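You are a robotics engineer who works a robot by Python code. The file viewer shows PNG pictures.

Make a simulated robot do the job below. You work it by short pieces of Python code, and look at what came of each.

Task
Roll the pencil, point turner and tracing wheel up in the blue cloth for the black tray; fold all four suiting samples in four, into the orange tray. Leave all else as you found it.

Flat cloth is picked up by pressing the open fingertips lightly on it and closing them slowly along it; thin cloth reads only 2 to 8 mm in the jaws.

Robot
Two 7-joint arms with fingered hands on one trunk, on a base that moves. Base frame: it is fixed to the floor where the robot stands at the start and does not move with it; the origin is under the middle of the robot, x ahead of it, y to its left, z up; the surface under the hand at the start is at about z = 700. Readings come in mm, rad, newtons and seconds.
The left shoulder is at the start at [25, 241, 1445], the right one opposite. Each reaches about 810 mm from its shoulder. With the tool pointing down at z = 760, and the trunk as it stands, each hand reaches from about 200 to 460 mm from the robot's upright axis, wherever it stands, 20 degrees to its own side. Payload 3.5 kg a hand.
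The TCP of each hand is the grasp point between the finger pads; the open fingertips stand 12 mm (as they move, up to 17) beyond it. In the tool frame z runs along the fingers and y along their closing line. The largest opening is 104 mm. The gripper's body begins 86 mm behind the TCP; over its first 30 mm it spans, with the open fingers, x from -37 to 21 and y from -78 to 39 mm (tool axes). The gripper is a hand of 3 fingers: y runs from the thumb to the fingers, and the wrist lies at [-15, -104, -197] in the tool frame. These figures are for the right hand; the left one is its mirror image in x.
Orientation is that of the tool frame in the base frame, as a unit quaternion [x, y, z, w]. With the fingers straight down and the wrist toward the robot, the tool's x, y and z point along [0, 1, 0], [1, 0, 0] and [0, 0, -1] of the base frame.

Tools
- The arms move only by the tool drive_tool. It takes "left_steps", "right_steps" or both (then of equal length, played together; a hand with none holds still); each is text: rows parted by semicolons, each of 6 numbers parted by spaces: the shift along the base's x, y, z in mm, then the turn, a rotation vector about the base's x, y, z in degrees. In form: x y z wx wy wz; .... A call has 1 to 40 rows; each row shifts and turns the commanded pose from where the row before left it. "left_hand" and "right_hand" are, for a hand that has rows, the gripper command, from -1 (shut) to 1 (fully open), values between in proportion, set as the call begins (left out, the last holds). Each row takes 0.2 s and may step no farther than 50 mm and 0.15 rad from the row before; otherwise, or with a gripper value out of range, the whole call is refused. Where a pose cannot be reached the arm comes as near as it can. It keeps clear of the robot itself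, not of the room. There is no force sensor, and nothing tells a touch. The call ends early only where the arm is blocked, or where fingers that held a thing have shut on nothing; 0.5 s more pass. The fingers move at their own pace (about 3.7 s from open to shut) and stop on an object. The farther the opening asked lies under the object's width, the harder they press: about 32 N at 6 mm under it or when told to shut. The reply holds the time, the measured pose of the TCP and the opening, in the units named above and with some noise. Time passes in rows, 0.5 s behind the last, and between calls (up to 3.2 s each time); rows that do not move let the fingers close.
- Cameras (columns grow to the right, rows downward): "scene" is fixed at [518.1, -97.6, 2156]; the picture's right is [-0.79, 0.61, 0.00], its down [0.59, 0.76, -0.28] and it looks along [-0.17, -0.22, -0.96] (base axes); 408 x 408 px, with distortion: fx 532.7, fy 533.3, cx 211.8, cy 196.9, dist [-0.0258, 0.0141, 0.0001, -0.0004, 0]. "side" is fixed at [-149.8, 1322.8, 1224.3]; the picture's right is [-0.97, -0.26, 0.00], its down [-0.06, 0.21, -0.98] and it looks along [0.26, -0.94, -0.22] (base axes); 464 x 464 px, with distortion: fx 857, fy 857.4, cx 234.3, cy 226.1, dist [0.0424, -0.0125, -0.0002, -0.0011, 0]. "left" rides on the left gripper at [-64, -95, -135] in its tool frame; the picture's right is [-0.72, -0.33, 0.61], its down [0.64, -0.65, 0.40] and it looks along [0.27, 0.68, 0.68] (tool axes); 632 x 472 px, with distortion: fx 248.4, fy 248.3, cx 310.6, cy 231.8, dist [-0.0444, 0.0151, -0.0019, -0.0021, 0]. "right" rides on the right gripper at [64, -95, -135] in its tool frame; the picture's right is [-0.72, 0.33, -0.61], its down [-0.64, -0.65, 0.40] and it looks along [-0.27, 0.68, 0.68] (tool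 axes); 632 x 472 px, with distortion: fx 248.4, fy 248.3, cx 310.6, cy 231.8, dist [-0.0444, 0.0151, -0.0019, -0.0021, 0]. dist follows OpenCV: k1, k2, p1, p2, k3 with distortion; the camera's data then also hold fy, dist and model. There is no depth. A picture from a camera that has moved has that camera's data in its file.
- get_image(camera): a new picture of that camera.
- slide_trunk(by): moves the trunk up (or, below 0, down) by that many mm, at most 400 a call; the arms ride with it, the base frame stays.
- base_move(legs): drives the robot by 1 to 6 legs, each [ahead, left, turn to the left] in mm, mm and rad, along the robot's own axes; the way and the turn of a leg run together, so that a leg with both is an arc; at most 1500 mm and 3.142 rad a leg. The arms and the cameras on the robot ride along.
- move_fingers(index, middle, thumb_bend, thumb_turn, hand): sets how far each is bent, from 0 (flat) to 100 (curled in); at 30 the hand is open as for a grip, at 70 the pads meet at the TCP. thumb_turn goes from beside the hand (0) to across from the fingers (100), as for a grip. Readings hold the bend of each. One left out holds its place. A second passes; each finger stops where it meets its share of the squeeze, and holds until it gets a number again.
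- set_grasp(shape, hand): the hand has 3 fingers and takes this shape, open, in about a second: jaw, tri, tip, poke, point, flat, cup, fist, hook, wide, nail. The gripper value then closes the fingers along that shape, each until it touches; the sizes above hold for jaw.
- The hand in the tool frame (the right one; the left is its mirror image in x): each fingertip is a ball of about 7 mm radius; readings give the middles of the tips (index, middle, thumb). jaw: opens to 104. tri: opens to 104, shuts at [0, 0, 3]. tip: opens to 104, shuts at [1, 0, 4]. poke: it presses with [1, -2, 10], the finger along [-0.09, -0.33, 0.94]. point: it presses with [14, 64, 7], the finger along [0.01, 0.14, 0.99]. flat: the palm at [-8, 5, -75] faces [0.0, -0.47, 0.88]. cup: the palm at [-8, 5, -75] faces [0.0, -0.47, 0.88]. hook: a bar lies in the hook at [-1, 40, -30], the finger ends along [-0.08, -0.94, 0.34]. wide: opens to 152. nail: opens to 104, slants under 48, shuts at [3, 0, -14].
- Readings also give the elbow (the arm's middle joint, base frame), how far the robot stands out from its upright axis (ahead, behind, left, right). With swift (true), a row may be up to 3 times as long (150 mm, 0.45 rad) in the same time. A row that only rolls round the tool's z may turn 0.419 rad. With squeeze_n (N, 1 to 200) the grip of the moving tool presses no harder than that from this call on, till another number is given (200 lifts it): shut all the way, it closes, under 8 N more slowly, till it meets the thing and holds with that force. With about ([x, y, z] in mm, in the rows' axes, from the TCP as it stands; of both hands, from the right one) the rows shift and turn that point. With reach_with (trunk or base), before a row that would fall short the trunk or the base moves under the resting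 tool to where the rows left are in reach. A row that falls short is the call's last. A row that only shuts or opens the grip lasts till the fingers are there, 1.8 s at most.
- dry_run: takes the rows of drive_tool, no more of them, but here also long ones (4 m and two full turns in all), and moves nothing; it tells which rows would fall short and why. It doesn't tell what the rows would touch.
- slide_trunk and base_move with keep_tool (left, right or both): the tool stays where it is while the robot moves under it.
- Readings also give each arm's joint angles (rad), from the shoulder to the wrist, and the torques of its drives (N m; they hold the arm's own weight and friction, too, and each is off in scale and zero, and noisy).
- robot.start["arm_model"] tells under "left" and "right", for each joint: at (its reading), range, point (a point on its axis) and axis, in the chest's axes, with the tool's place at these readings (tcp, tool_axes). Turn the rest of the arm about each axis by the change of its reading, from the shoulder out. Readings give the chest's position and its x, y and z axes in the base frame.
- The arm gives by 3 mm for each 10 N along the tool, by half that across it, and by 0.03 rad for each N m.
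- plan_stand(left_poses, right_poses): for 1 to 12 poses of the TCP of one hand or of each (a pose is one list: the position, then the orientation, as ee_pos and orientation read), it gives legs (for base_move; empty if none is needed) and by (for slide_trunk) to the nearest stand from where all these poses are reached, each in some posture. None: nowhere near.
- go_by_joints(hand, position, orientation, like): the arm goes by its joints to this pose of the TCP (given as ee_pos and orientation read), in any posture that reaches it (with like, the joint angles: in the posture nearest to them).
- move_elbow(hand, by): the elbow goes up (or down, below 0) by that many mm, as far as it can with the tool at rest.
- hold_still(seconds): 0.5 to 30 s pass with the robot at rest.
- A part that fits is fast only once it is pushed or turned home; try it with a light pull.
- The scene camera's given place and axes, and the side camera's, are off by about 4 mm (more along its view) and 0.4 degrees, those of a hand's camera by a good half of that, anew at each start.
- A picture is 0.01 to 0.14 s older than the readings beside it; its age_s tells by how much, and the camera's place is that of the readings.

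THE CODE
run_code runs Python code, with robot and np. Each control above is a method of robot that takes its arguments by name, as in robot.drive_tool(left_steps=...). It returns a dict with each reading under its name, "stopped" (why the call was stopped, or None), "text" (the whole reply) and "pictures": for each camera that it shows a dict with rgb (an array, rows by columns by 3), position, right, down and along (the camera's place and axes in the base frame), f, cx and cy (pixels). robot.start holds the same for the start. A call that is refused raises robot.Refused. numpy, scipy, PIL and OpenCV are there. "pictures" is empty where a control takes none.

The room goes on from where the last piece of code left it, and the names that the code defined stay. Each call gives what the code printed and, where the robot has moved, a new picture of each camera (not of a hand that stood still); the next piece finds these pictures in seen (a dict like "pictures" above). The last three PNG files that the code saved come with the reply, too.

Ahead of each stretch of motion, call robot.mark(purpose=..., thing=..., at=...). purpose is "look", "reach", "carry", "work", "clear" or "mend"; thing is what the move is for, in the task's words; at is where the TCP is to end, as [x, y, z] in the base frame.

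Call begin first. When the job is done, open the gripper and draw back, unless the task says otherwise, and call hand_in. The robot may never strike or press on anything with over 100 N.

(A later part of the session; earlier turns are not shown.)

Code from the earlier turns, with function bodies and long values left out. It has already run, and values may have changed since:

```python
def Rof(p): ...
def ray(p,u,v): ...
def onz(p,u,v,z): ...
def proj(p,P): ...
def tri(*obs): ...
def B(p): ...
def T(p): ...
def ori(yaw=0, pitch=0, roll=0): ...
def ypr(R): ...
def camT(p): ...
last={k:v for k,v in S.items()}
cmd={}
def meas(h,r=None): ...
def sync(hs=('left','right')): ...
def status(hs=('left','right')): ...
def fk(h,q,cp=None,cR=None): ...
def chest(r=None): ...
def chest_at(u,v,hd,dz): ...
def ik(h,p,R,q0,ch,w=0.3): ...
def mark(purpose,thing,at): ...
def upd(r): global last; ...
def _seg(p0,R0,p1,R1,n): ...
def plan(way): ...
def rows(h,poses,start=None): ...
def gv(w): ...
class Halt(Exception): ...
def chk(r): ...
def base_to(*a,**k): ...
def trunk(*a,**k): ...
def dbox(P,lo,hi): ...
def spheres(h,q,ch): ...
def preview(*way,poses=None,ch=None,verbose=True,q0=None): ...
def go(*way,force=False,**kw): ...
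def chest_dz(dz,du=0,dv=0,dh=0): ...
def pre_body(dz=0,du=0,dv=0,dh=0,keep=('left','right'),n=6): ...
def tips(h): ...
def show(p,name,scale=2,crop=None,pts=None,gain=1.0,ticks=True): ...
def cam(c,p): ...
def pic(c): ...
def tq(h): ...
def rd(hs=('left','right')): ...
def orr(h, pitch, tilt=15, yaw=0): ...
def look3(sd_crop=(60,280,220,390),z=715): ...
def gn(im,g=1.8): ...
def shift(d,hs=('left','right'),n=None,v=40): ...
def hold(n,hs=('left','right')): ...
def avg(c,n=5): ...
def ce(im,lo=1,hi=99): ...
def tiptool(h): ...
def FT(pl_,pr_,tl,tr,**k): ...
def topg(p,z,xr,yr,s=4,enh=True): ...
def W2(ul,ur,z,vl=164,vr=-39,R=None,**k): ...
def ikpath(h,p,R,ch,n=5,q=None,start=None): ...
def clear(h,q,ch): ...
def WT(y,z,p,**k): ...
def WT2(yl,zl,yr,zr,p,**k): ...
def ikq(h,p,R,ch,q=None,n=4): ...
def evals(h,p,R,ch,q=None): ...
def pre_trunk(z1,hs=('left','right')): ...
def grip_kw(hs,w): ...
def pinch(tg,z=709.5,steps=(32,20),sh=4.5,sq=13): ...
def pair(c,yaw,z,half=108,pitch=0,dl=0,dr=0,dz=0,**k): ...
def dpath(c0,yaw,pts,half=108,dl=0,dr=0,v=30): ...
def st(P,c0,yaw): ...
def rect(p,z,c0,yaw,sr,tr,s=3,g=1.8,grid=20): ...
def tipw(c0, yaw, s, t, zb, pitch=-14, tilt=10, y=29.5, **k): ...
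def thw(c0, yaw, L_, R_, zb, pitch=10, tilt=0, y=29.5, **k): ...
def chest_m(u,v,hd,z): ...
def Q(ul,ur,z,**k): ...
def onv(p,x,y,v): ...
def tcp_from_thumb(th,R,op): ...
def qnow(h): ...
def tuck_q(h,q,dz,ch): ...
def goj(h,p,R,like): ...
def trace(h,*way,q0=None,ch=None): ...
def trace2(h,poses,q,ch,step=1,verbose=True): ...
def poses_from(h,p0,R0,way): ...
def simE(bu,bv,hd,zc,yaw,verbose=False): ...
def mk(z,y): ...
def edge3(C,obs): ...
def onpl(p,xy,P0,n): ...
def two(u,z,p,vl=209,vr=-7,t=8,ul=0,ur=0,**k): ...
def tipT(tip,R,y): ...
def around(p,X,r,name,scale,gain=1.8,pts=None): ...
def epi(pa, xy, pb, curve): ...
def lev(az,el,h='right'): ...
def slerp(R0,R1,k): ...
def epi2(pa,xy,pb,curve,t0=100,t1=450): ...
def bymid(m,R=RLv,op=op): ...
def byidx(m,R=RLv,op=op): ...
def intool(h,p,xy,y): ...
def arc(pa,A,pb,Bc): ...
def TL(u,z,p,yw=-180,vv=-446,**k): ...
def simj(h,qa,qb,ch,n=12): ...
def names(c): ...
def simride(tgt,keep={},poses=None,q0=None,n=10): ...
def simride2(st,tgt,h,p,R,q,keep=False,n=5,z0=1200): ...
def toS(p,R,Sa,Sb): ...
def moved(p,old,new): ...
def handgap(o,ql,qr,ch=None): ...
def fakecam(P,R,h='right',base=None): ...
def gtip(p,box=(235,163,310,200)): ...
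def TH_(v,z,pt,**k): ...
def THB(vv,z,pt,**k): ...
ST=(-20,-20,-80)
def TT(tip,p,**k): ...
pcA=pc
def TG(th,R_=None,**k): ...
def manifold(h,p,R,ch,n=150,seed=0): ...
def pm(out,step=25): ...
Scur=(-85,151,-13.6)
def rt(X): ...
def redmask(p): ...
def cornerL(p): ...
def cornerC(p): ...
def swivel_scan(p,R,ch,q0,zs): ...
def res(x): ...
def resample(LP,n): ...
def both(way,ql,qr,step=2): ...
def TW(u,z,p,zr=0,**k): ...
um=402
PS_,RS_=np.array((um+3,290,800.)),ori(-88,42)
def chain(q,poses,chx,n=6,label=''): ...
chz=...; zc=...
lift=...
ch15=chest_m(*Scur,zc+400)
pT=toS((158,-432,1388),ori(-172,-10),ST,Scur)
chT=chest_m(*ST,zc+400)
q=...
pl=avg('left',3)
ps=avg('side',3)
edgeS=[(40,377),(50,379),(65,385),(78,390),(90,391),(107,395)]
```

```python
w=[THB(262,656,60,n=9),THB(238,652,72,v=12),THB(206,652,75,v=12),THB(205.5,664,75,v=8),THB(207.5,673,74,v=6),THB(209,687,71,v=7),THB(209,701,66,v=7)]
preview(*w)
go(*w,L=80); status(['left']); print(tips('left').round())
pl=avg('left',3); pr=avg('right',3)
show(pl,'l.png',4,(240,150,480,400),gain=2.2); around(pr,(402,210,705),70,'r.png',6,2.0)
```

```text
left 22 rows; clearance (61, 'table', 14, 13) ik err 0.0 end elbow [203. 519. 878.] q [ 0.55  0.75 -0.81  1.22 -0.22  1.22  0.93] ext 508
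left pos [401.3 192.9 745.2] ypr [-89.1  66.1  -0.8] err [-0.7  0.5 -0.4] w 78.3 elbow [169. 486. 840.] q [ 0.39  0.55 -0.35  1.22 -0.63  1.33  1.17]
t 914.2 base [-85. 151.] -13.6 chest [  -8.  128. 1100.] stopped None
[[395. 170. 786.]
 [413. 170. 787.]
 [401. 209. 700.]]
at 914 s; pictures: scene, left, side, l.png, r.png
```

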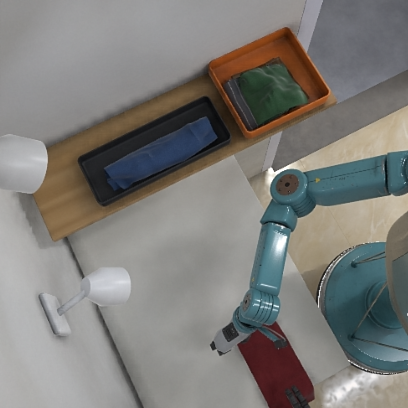

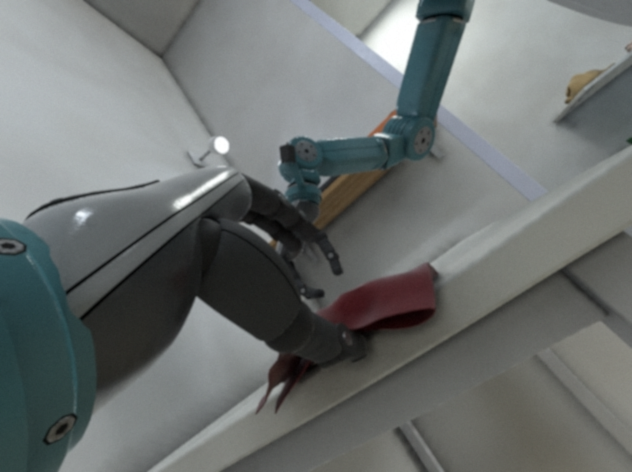

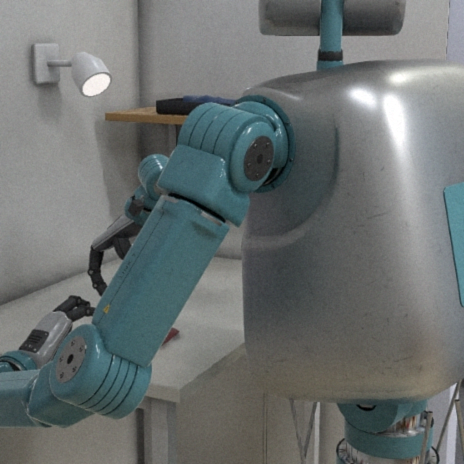

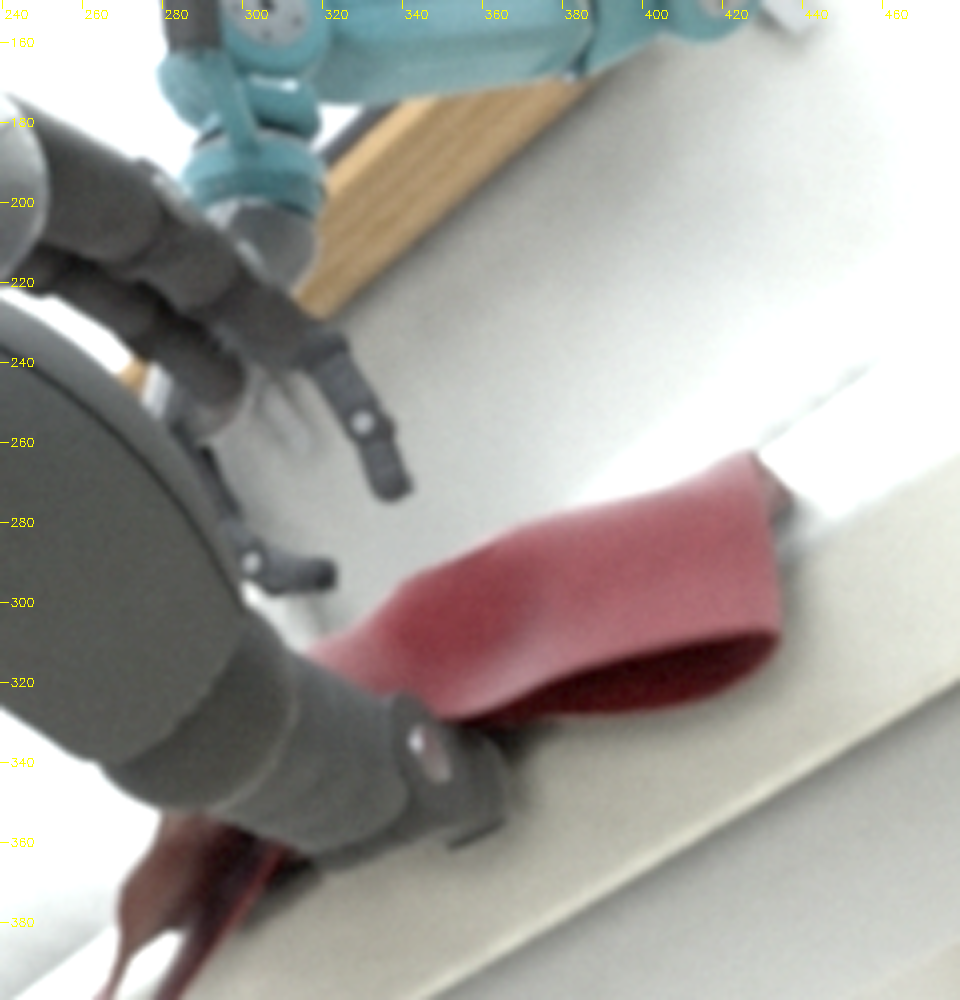

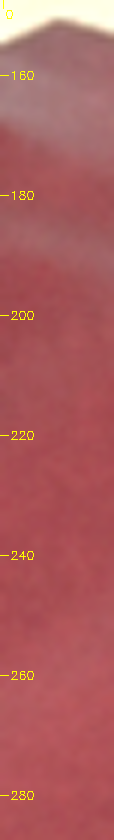

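```python
pc=avg('scene',4); show(pc,'c.png',10,(250,350,330,408),gain=1.8,pts=np.array([tips('left')[2]]))
show(pl,'l.png',8,(245,290,385,420),gain=2.6)
print(onz(pc,313,398,712).round(),onz(pc,300,403,712).round())
```

```text
[351. 219. 712.] [386. 214. 712.]
at 914 s; pictures: c.png, l.png
```

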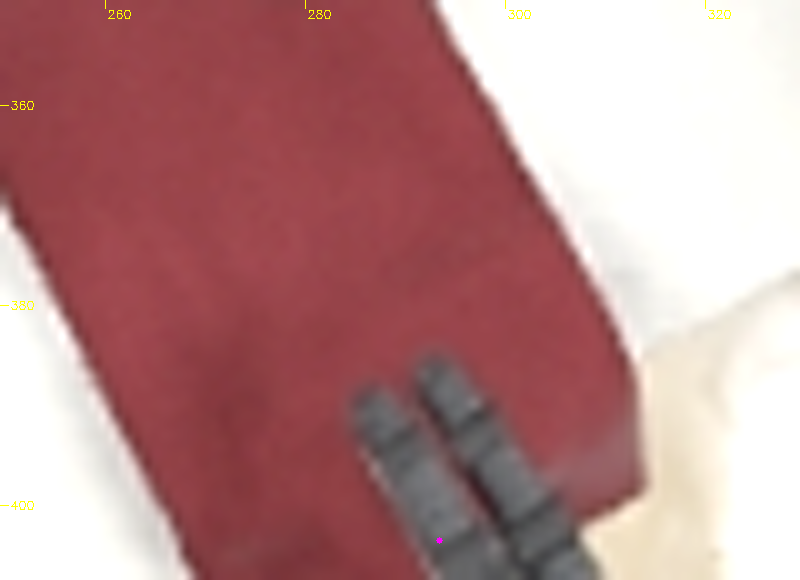

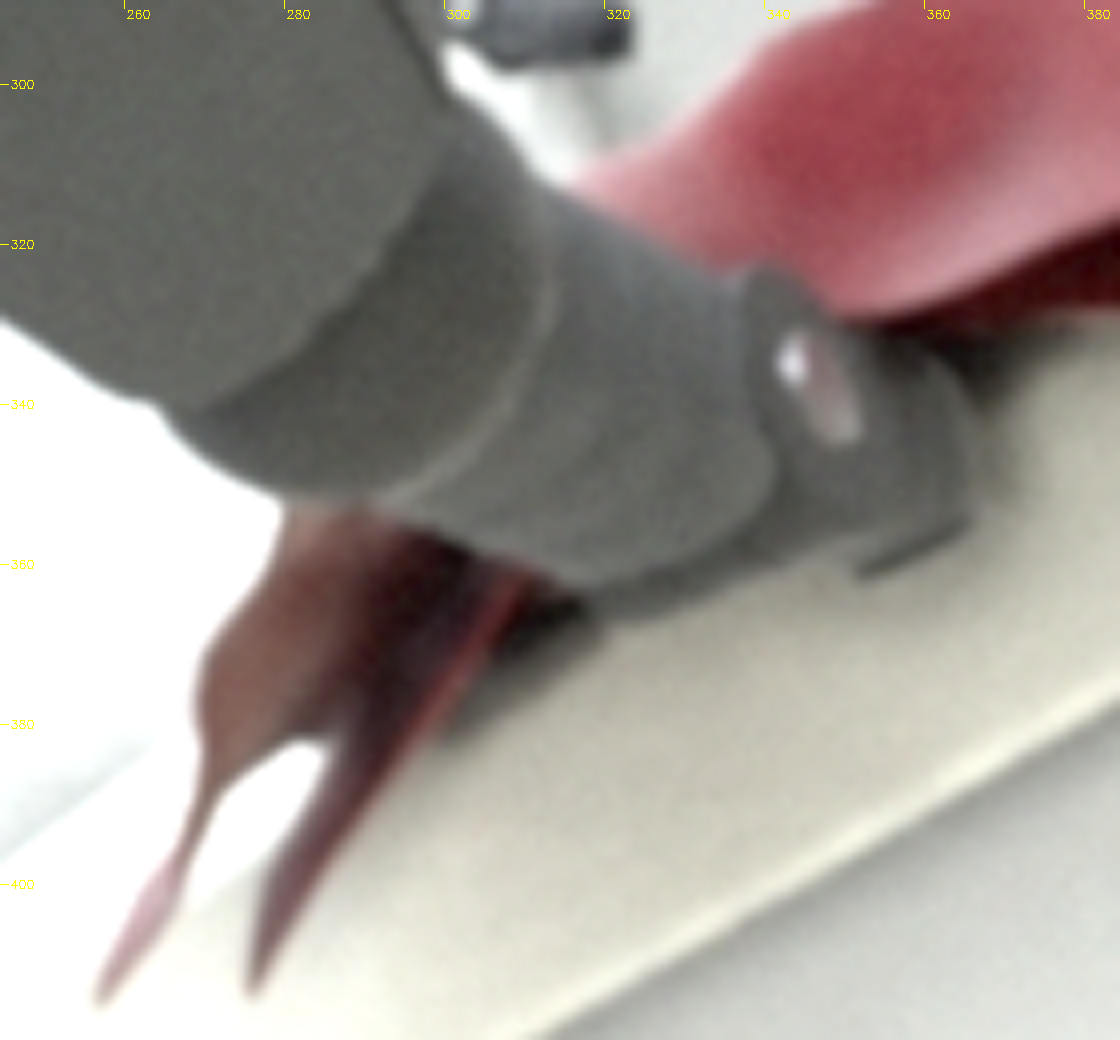

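```python
go(dict(left=((um,206,714),ori(-90,56)),n=15),dict(left=(None,None),n=1),L=0,squeeze_n=13); status(['left'])
pl=avg('left',3); show(pl,'l.png',5,(240,190,440,380),gain=2.4); print(np.round(last['left_fingertips'],1))
```

```text
left pos [402.3 206.6 713.5] ypr [-89.3  56.1  -0.5] err [ 0.3  0.6 -0.5] w 0.0 elbow [171. 501. 850.] q [ 0.39  0.61 -0.4   1.24 -0.72  1.25  1.2 ]
t 918.0 base [-85. 151.] -13.6 chest [  -8.  128. 1100.] stopped None
[[ -7.4   2.8   3. ]
 [ 10.4  -0.1   4.4]
 [  0.  -11.3   3.7]]
at 918 s; pictures: scene, left, side, l.png
```

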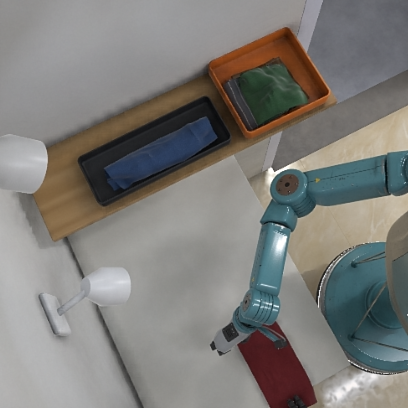

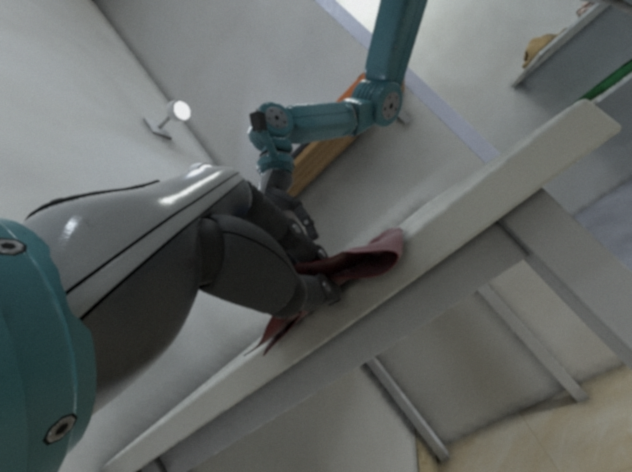

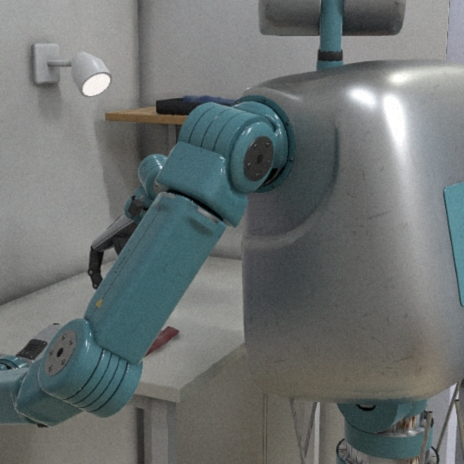

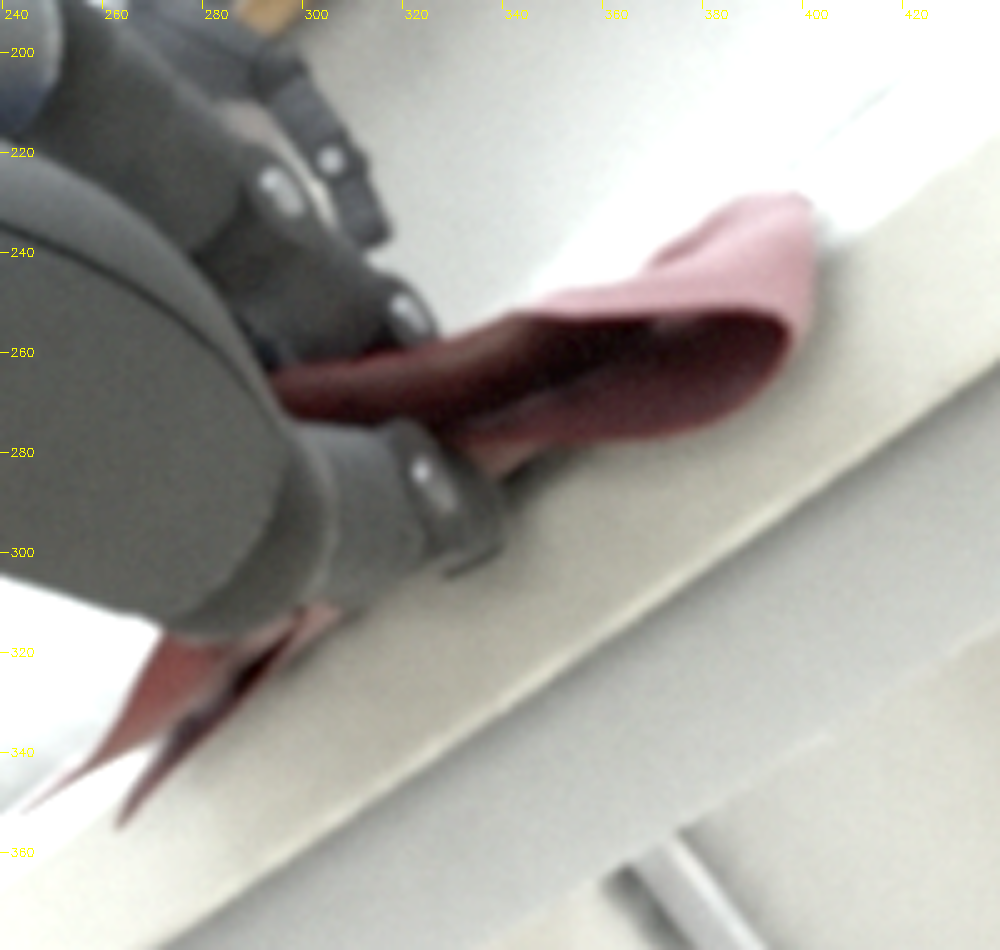

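```python
mark('carry','red suiting sample',(um,150,960))
w=[dict(left=((um,200,750),ori(-90,42)),v=12),dict(left=((um,175,830),ori(-92,22)),v=18),dict(left=((um,150,900),ori(-97,12)),v=20),dict(left=((um,150,962),ori(-102,8)),v=20)]
preview(*w); go(*w); status(['left'])
pl=avg('left',3); pr=avg('right',3); ps=avg('side',3)
show(pl,'l.png',4,(240,170,480,400),gain=2.2); show(pr,'r.png',2,gain=1.8); around(ps,(400,150,840),110,'s.png',4,2.0)
```

```text
left 17 rows; clearance (82, 'table', 14, 0) ik err 0.0 end elbow [321. 433. 947.] q [ 1.13  0.5  -0.41  1.88 -1.58  1.74  2.66] ext 388
left pos [402.3 151.3 962.3] ypr [-1.019e+02  8.200e+00  1.000e-01] err [0.3 1.3 0.3] w 0.0 elbow [ 325.  495. 1013.] q [ 1.36  0.77 -0.81  1.89 -1.35  1.4   2.62]
t 922.0 base [-85. 151.] -13.6 chest [  -8.  128. 1100.] stopped None
at 922 s; pictures: scene, left, side, l.png, r.png, s.png
```

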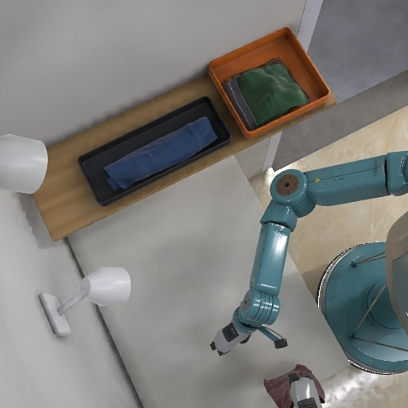

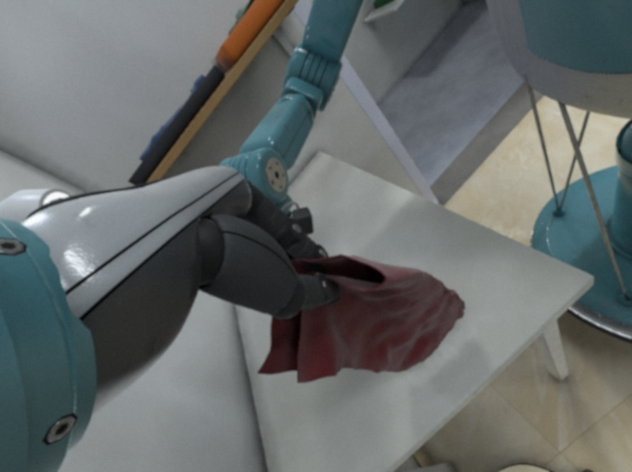

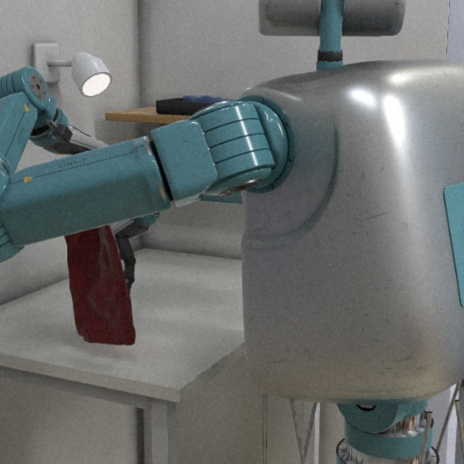

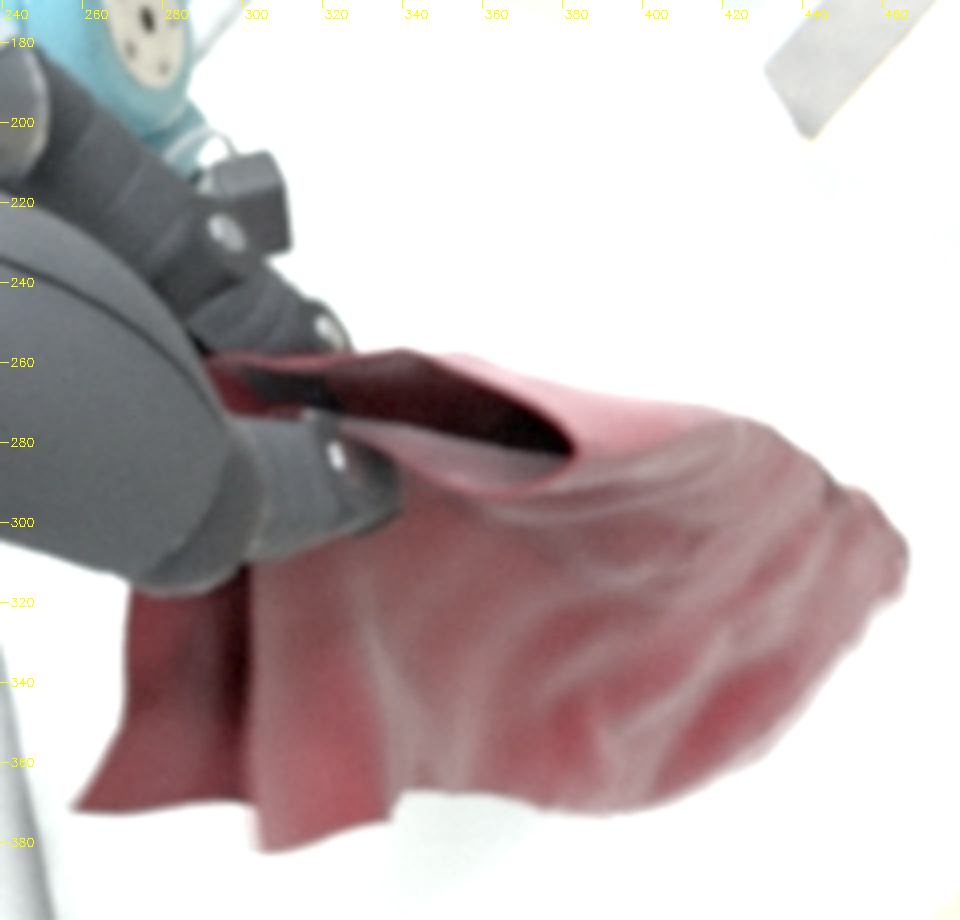

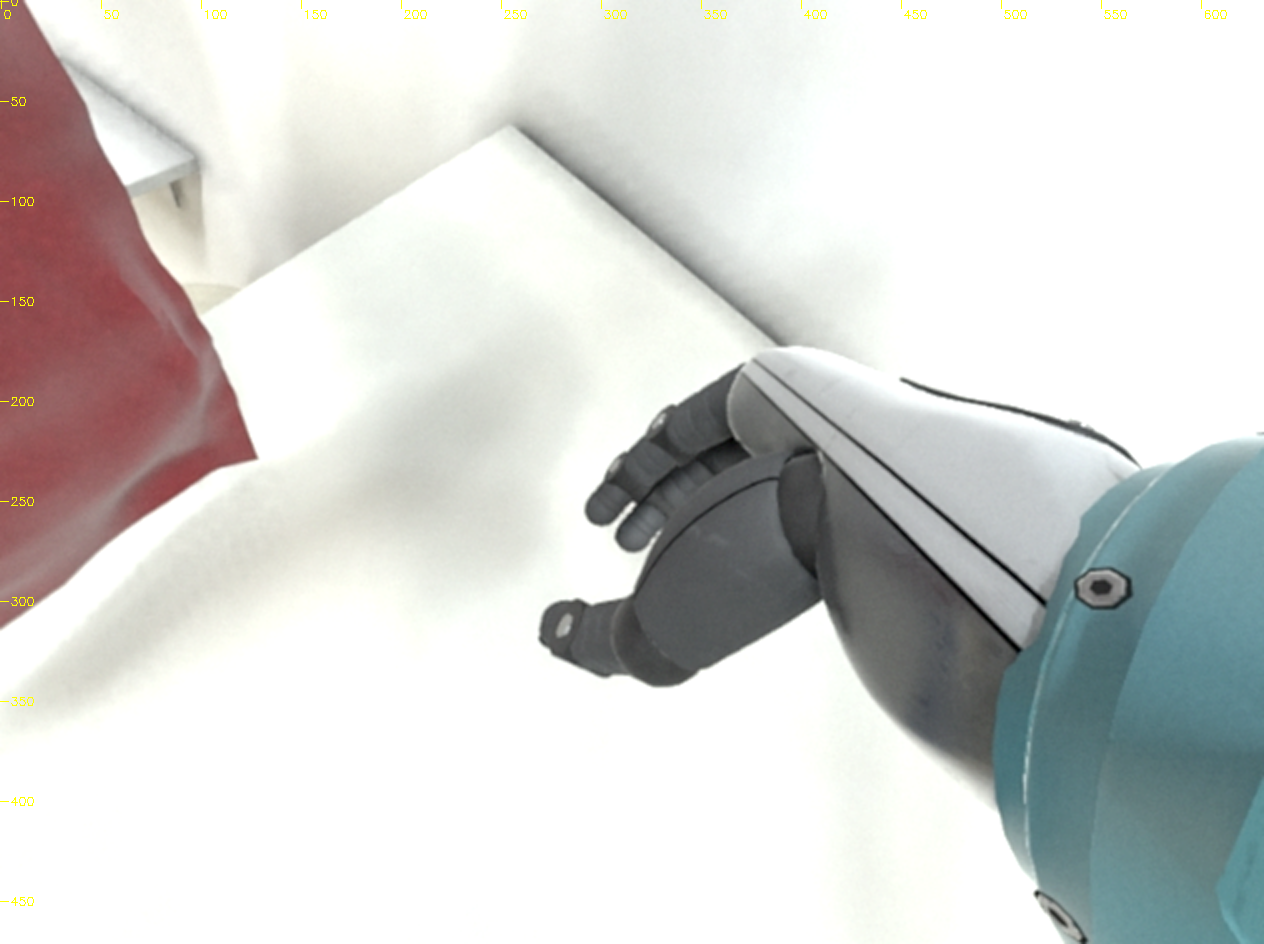

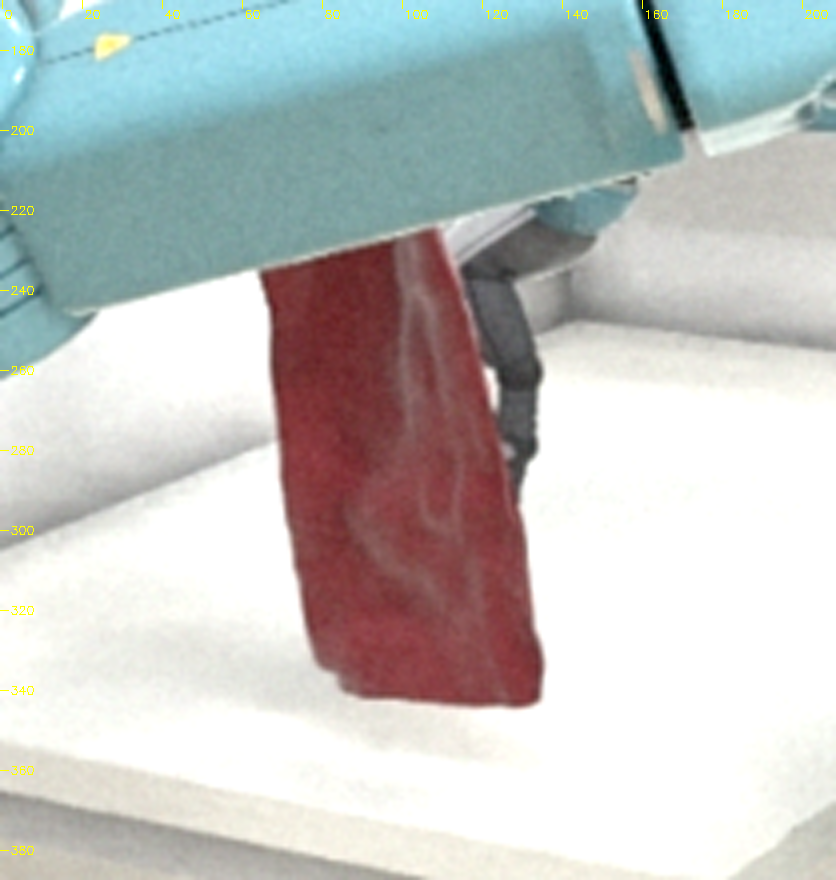

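```python
pre_trunk(1500)
```

```text
left (1166, (258, 'wall', 11), [311.0, 487.0, 1084.0]) (1500, (258, 'wall', 11), [276.0, 469.0, 1432.0])
right (1166, (68, 'shelf', 5), [179.0, -212.0, 1030.0]) (1500, (141, 'lamp', 14), [151.0, -171.0, 1387.0])
at 922 s; pictures: none, as the robot has not moved
```

```python
mark('carry','red suiting sample',(158,-432,1386))
trunk(400); sync(); status(['left','right'])
pL_=toS((158,-432,1386),ori(-176,-18),ST,Scur); pR_=toS((-130,-345,1095),ori(-22,5),ST,Scur); print(pL_[0].round(),pR_[0].round())
w=[dict(left=((380,150,1378),slerp(cmd['left'][1],pL_[1],0.5)),right=((310,-60,1135),slerp(cmd['right'][1],pR_[1],0.5)),v=32),dict(left=pL_,right=pR_,v=30)]
preview(*w); print(handgap(plan(w),qnow('left'),qnow('right')))
o=plan(w); ql=qnow('left'); qr=qnow('right'); chn=chest()
for a,b in zip(o['left'],o['right']): ql=ik('left',*a,ql,chn)[0]; qr=ik('right',*b,qr,chn)[0]
simride2(Scur,ST,'left',*pL_,ql,z0=1500); simride2(Scur,ST,'right',*pR_,qr,z0=1500)
```

```text
left pos [ 402.3  151.1 1361.2] ypr [-101.9    7.8    0.2] err [0. 0. 0.] w 0.0 elbow [ 272.  475. 1447.] q [ 1.3   0.65 -1.    1.49 -1.29  1.38  2.38]
right pos [ 469.8    7.3 1172.7] ypr [-0.3 -8.4  8. ] err [0. 0. 0.] w 32.9 elbow [ 135. -136. 1348.] q [ 0.98  0.01 -0.81  1.02  0.55 -1.26  0.5 ]
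t 927.5 base [-85. 151.] -13.6 chest [ -85.  147. 1501.] stopped None
[ 364.  149. 1386.] [ 169.  -80. 1095.]
left 11 rows; clearance (263, 'wall', 11, 0) ik err 0.0 end elbow [ 287.  430. 1535.] q [ 1.68  0.51 -1.38  1.54 -1.29  1.55  2.53] ext 458
right 11 rows; clearance (134, 'rwall', 5, 10) ik err 0.0 end elbow [-122. -346. 1337.] q [ 0.26  1.03 -0.91  2.19  0.82 -0.71 -0.04] ext 318
[(128, 14, 15), (151, 14, 15), (175, 14, 11), (197, 14, 11), (220, 14, 11), (244, 14, 11), (263, 14, 11), (279, 14, 14), (294, 14, 14), (310, 14, 14), (327, 14, 14)]
left 0.0 [ 364.  149. 1386.] 0.0 (311, 'wall', 11) [ 292.  432. 1536.] [ 1.68  0.51 -1.38  1.55 -1.29  1.54  2.55]
left 0.2 [ 364.   12. 1386.] 0.0 (304, 'wall', 11) [ 359.  304. 1536.] [ 1.68  0.51 -1.38  1.55 -1.29  1.54  2.55]
left 0.4 [ 342. -120. 1386.] 0.0 (283, 'wall', 5) [ 404.  166. 1536.] [ 1.68  0.51 -1.38  1.55 -1.29  1.54  2.55]
left 0.6 [ 297. -241. 1386.] 0.0 (260, 'rwall', 14) [ 424.   23. 1536.] [ 1.68  0.51 -1.38  1.55 -1.29  1.54  2.55]
left 0.8 [ 235. -346. 1386.] 0.0 (146, 'rwall', 11) [ 418. -118. 1536.] [ 1.68  0.51 -1.38  1.55 -1.29  1.54  2.55]
left 1.0 [ 158. -432. 1386.] 0.0 (51, 'rwall', 11) [ 389. -252. 1536.] [ 1.68  0.51 -1.38  1.55 -1.29  1.54  2.55]
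right 0.0 [ 169.  -80. 1095.] 0.0 (133, 'rwall', 5) [-121. -347. 1342.] [ 0.24  1.06 -0.91  2.2   0.82 -0.7  -0.04]
right 0.2 [ 122. -166. 1095.] 0.0 (121, 'rwall', 5) [-221. -359. 1342.] [ 0.24  1.06 -0.91  2.2   0.82 -0.7  -0.04]
right 0.4 [  65. -237. 1095.] 0.0 (110, 'otray', 13) [-313. -347. 1342.] [ 0.24  1.06 -0.91  2.2   0.82 -0.7  -0.04]
right 0.6 [ 1.000e+00 -2.910e+02  1.095e+03] 0.0 (82, 'otray', 14) [-392. -311. 1342.] [ 0.24  1.06 -0.91  2.2   0.82 -0.7  -0.04]
right 0.8 [ -65. -327. 1095.] 0.0 (103, 'otray', 14) [-453. -256. 1342.] [ 0.24  1.06 -0.91  2.2   0.82 -0.7  -0.04]
right 1.0 [-130. -345. 1095.] 0.0 (154, 'otray', 14) [-490. -187. 1342.] [ 0.24  1.06 -0.91  2.2   0.82 -0.7  -0.04]
at 928 s; pictures: scene, right, left, side
```

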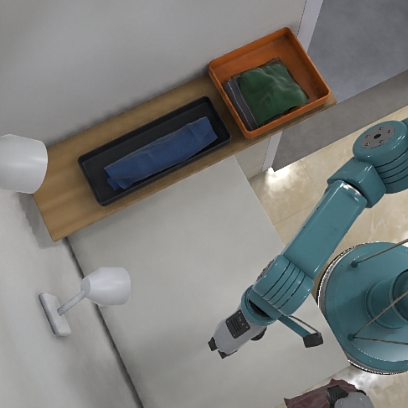

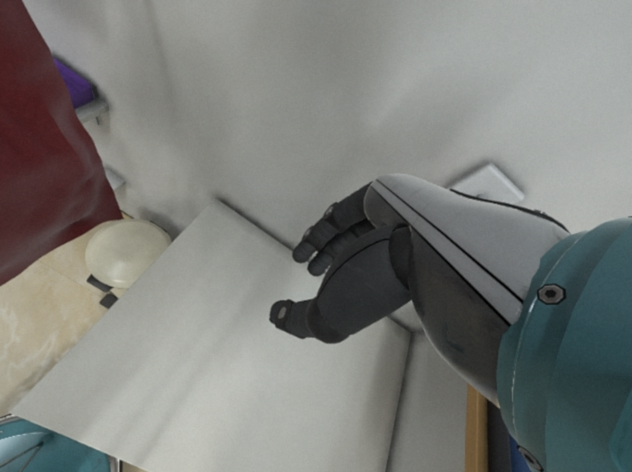

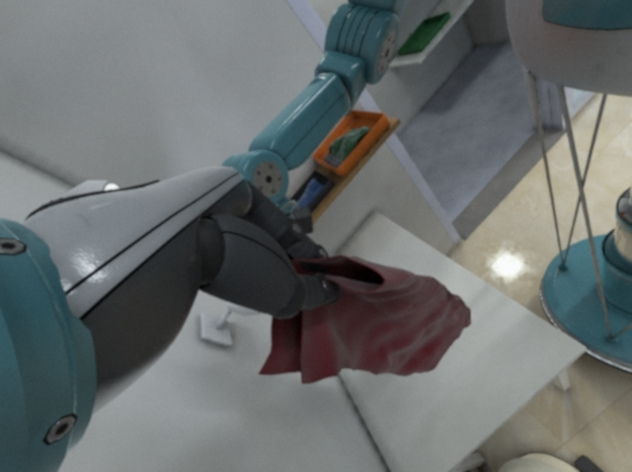

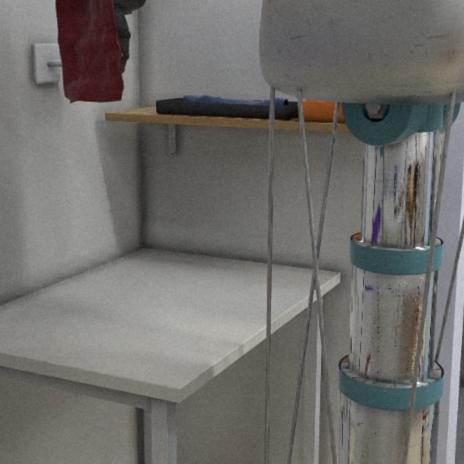

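```python
pL_=toS((140,-420,1386),ori(-180,-22),ST,Scur)
w=[dict(left=((385,140,1378),slerp(cmd['left'][1],pL_[1],0.5)),right=((310,-60,1135),slerp(cmd['right'][1],pR_[1],0.5)),v=32),dict(left=pL_,right=pR_,v=30)]
preview(*w); go(*w); status(['left','right'])
base_to(*ST); sync(); status(['left','right'])
pl=avg('left',3); pc=avg('scene',3); pr=avg('right',3)
show(pl,'l.png',2,gain=1.6); show(pc,'c.png',5,(190,0,380,170),gain=1.4); show(pr,'r.png',2,gain=1.6)
```

```text
left 11 rows; clearance (262, 'wall', 11, 0) ik err 0.0 end elbow [ 289.  413. 1542.] q [ 1.7   0.45 -1.4   1.57 -1.31  1.58  2.55] ext 452
right 11 rows; clearance (134, 'rwall', 5, 10) ik err 0.0 end elbow [-122. -346. 1337.] q [ 0.26  1.03 -0.91  2.19  0.82 -0.71 -0.04] ext 318
left pos [ 345.7  136.8 1386.8] ypr [-1.132e+02 -2.190e+01 -1.000e-01] err [ 0.1 -0.7  0.8] w 0.0 elbow [ 292.  403. 1511.] q [ 1.58  0.42 -1.21  1.56 -1.43  1.71  2.59]
right pos [ 168.7  -79.8 1096. ] ypr [44.3  5.3 -0.2] err [-0.1  0.2  1. ] w 32.9 elbow [-132. -337. 1324.] q [ 0.16  0.99 -0.79  2.19  0.83 -0.76 -0.1 ]
t 930.3 base [-85. 151.] -13.6 chest [ -86.  147. 1501.] stopped None
left pos [ 142.9 -424.6 1386.4] ypr [-1.793e+02 -2.180e+01 -1.000e-01] err [0. 0. 0.] w 0.0 elbow [ 365. -267. 1510.] q [ 1.57  0.42 -1.21  1.56 -1.43  1.71  2.59]
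right pos [-127.2 -350.9 1095.9] ypr [-21.9   5.2  -0.1] err [0. 0. 0.] w 32.9 elbow [-484. -180. 1324.] q [ 0.16  0.99 -0.79  2.19  0.84 -0.76 -0.1 ]
t 933.9 base [-25. -21.] -79.6 chest [ -23.  -27. 1501.] stopped None
at 934 s; pictures: scene, right, left, side, l.png, c.png, r.png
```

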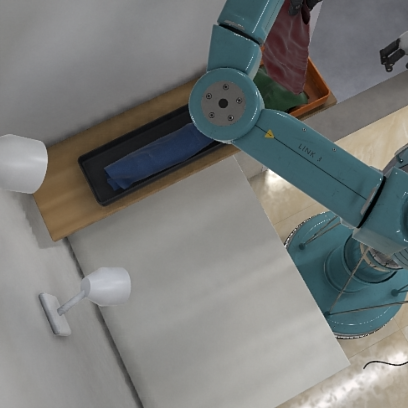

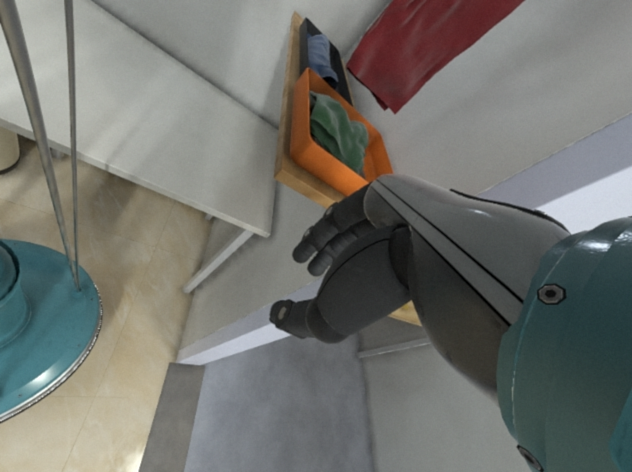

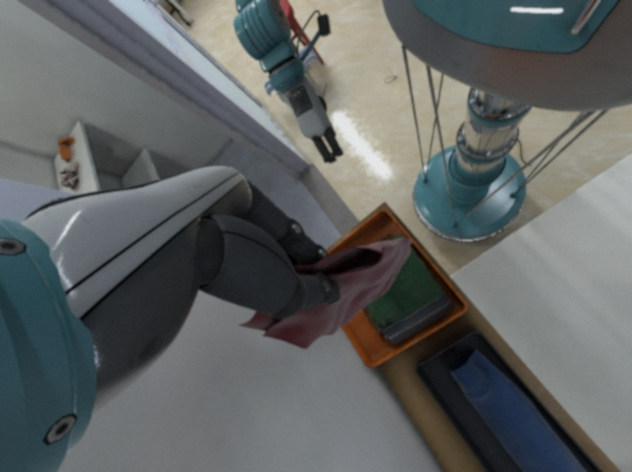

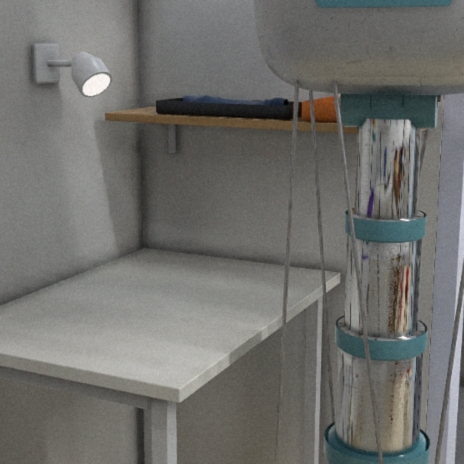

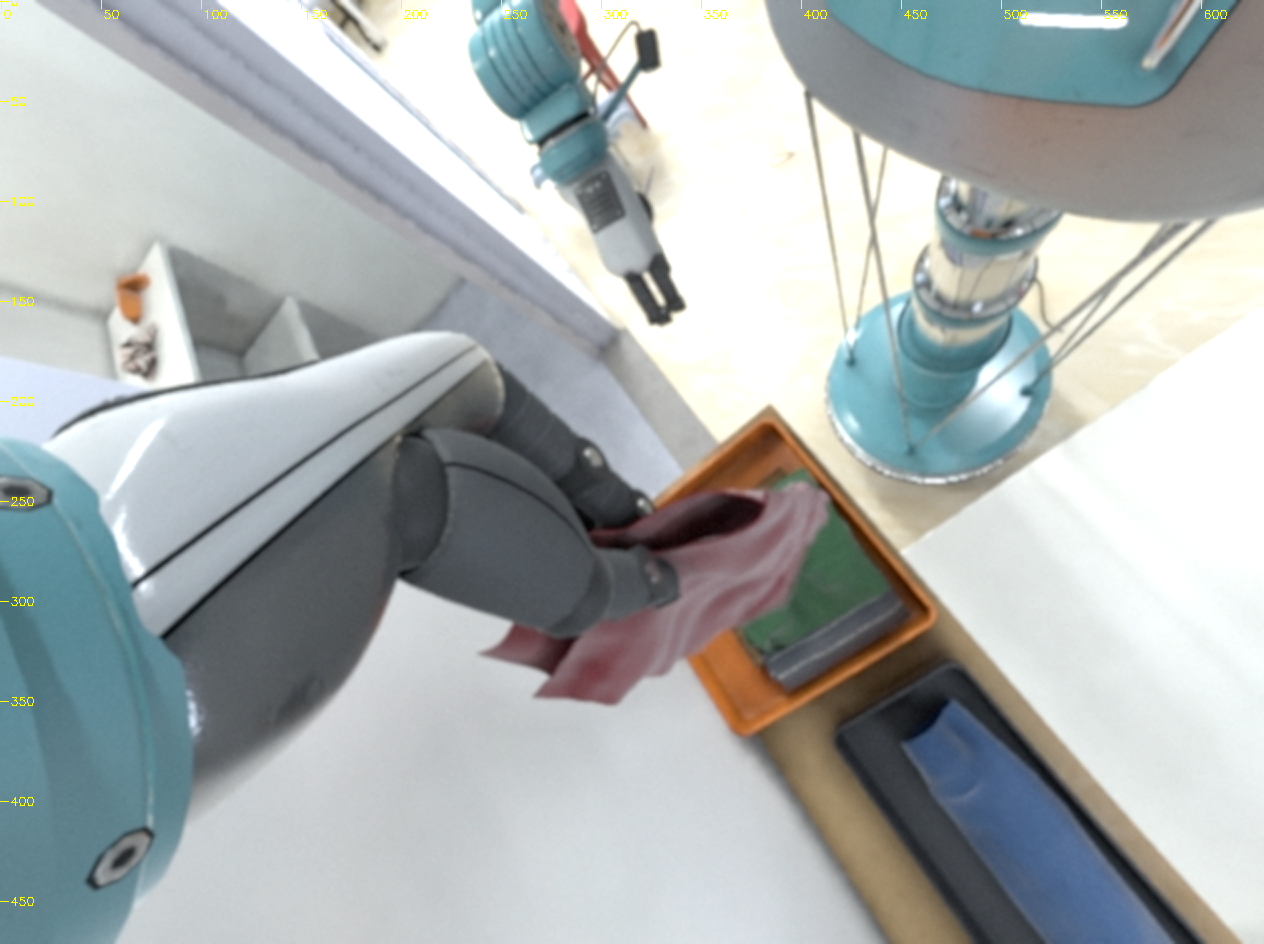

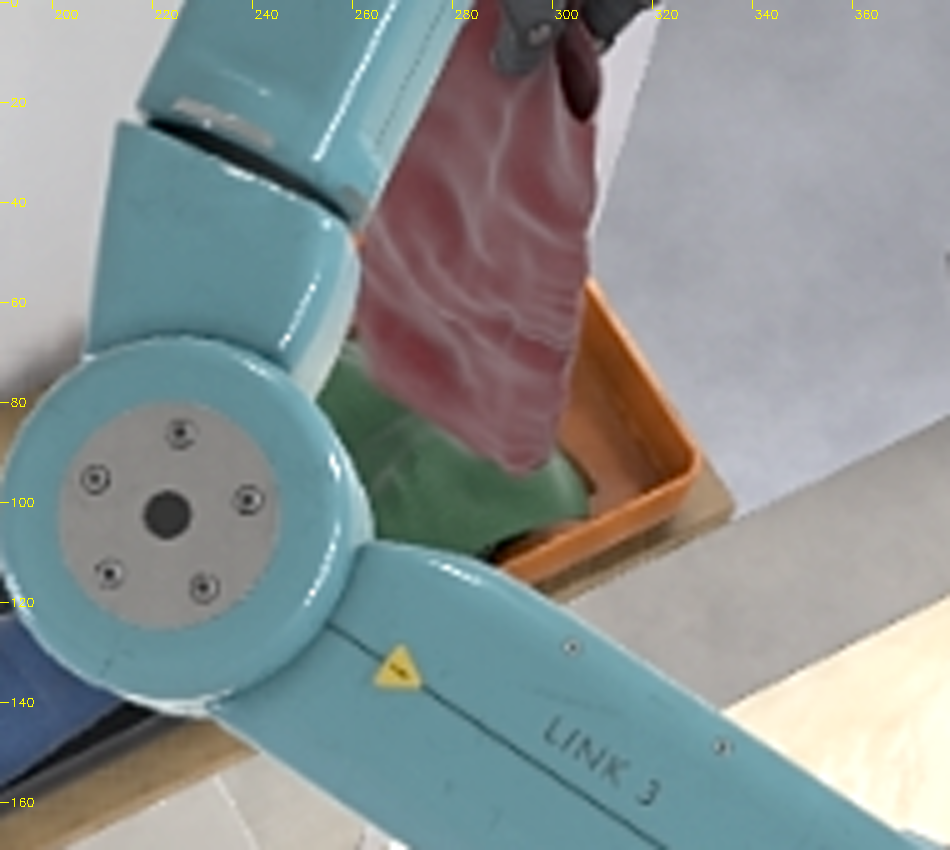

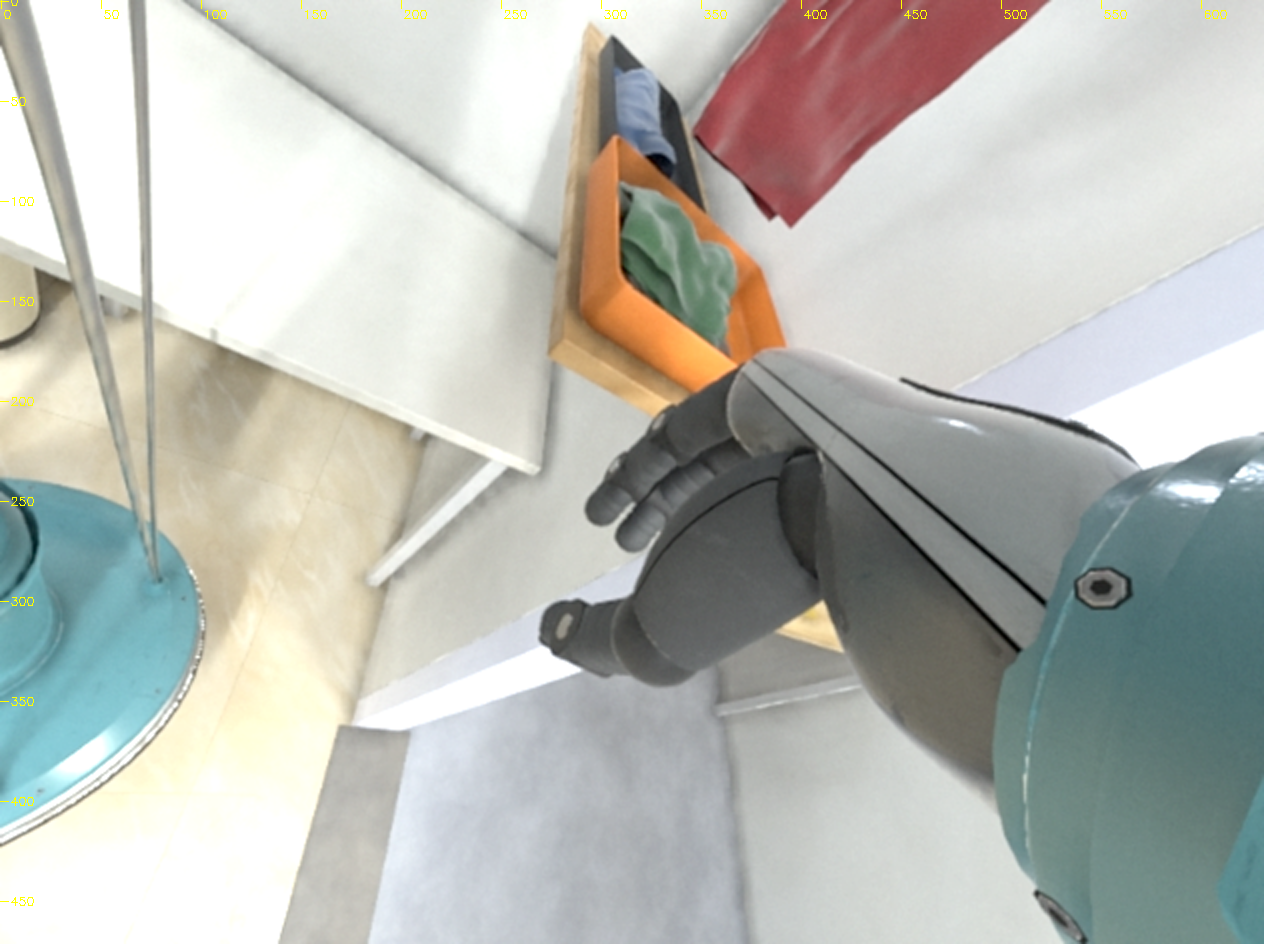

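```python
pl=avg('left',4); pc=avg('scene',4); pr=avg('right',5)
show(pr,'r.png',7,(280,40,420,190),gain=1.7); show(pcA,'c.png',9,(205,20,335,140),gain=1.5); show(pl,'l.png',5,(300,190,480,380),gain=1.8)
print(tri((pr,347,67),(pc,296,94)),tri((pr,347,67),(pl,413,247)))
```

```text
(array([ 138.9, -374.8, 1160.6]), [0.0, 0.0]) (array([ 139.8, -369.6, 1160.5]), [5.2, 5.2])
at 936 s; pictures: r.png, c.png, l.png
```

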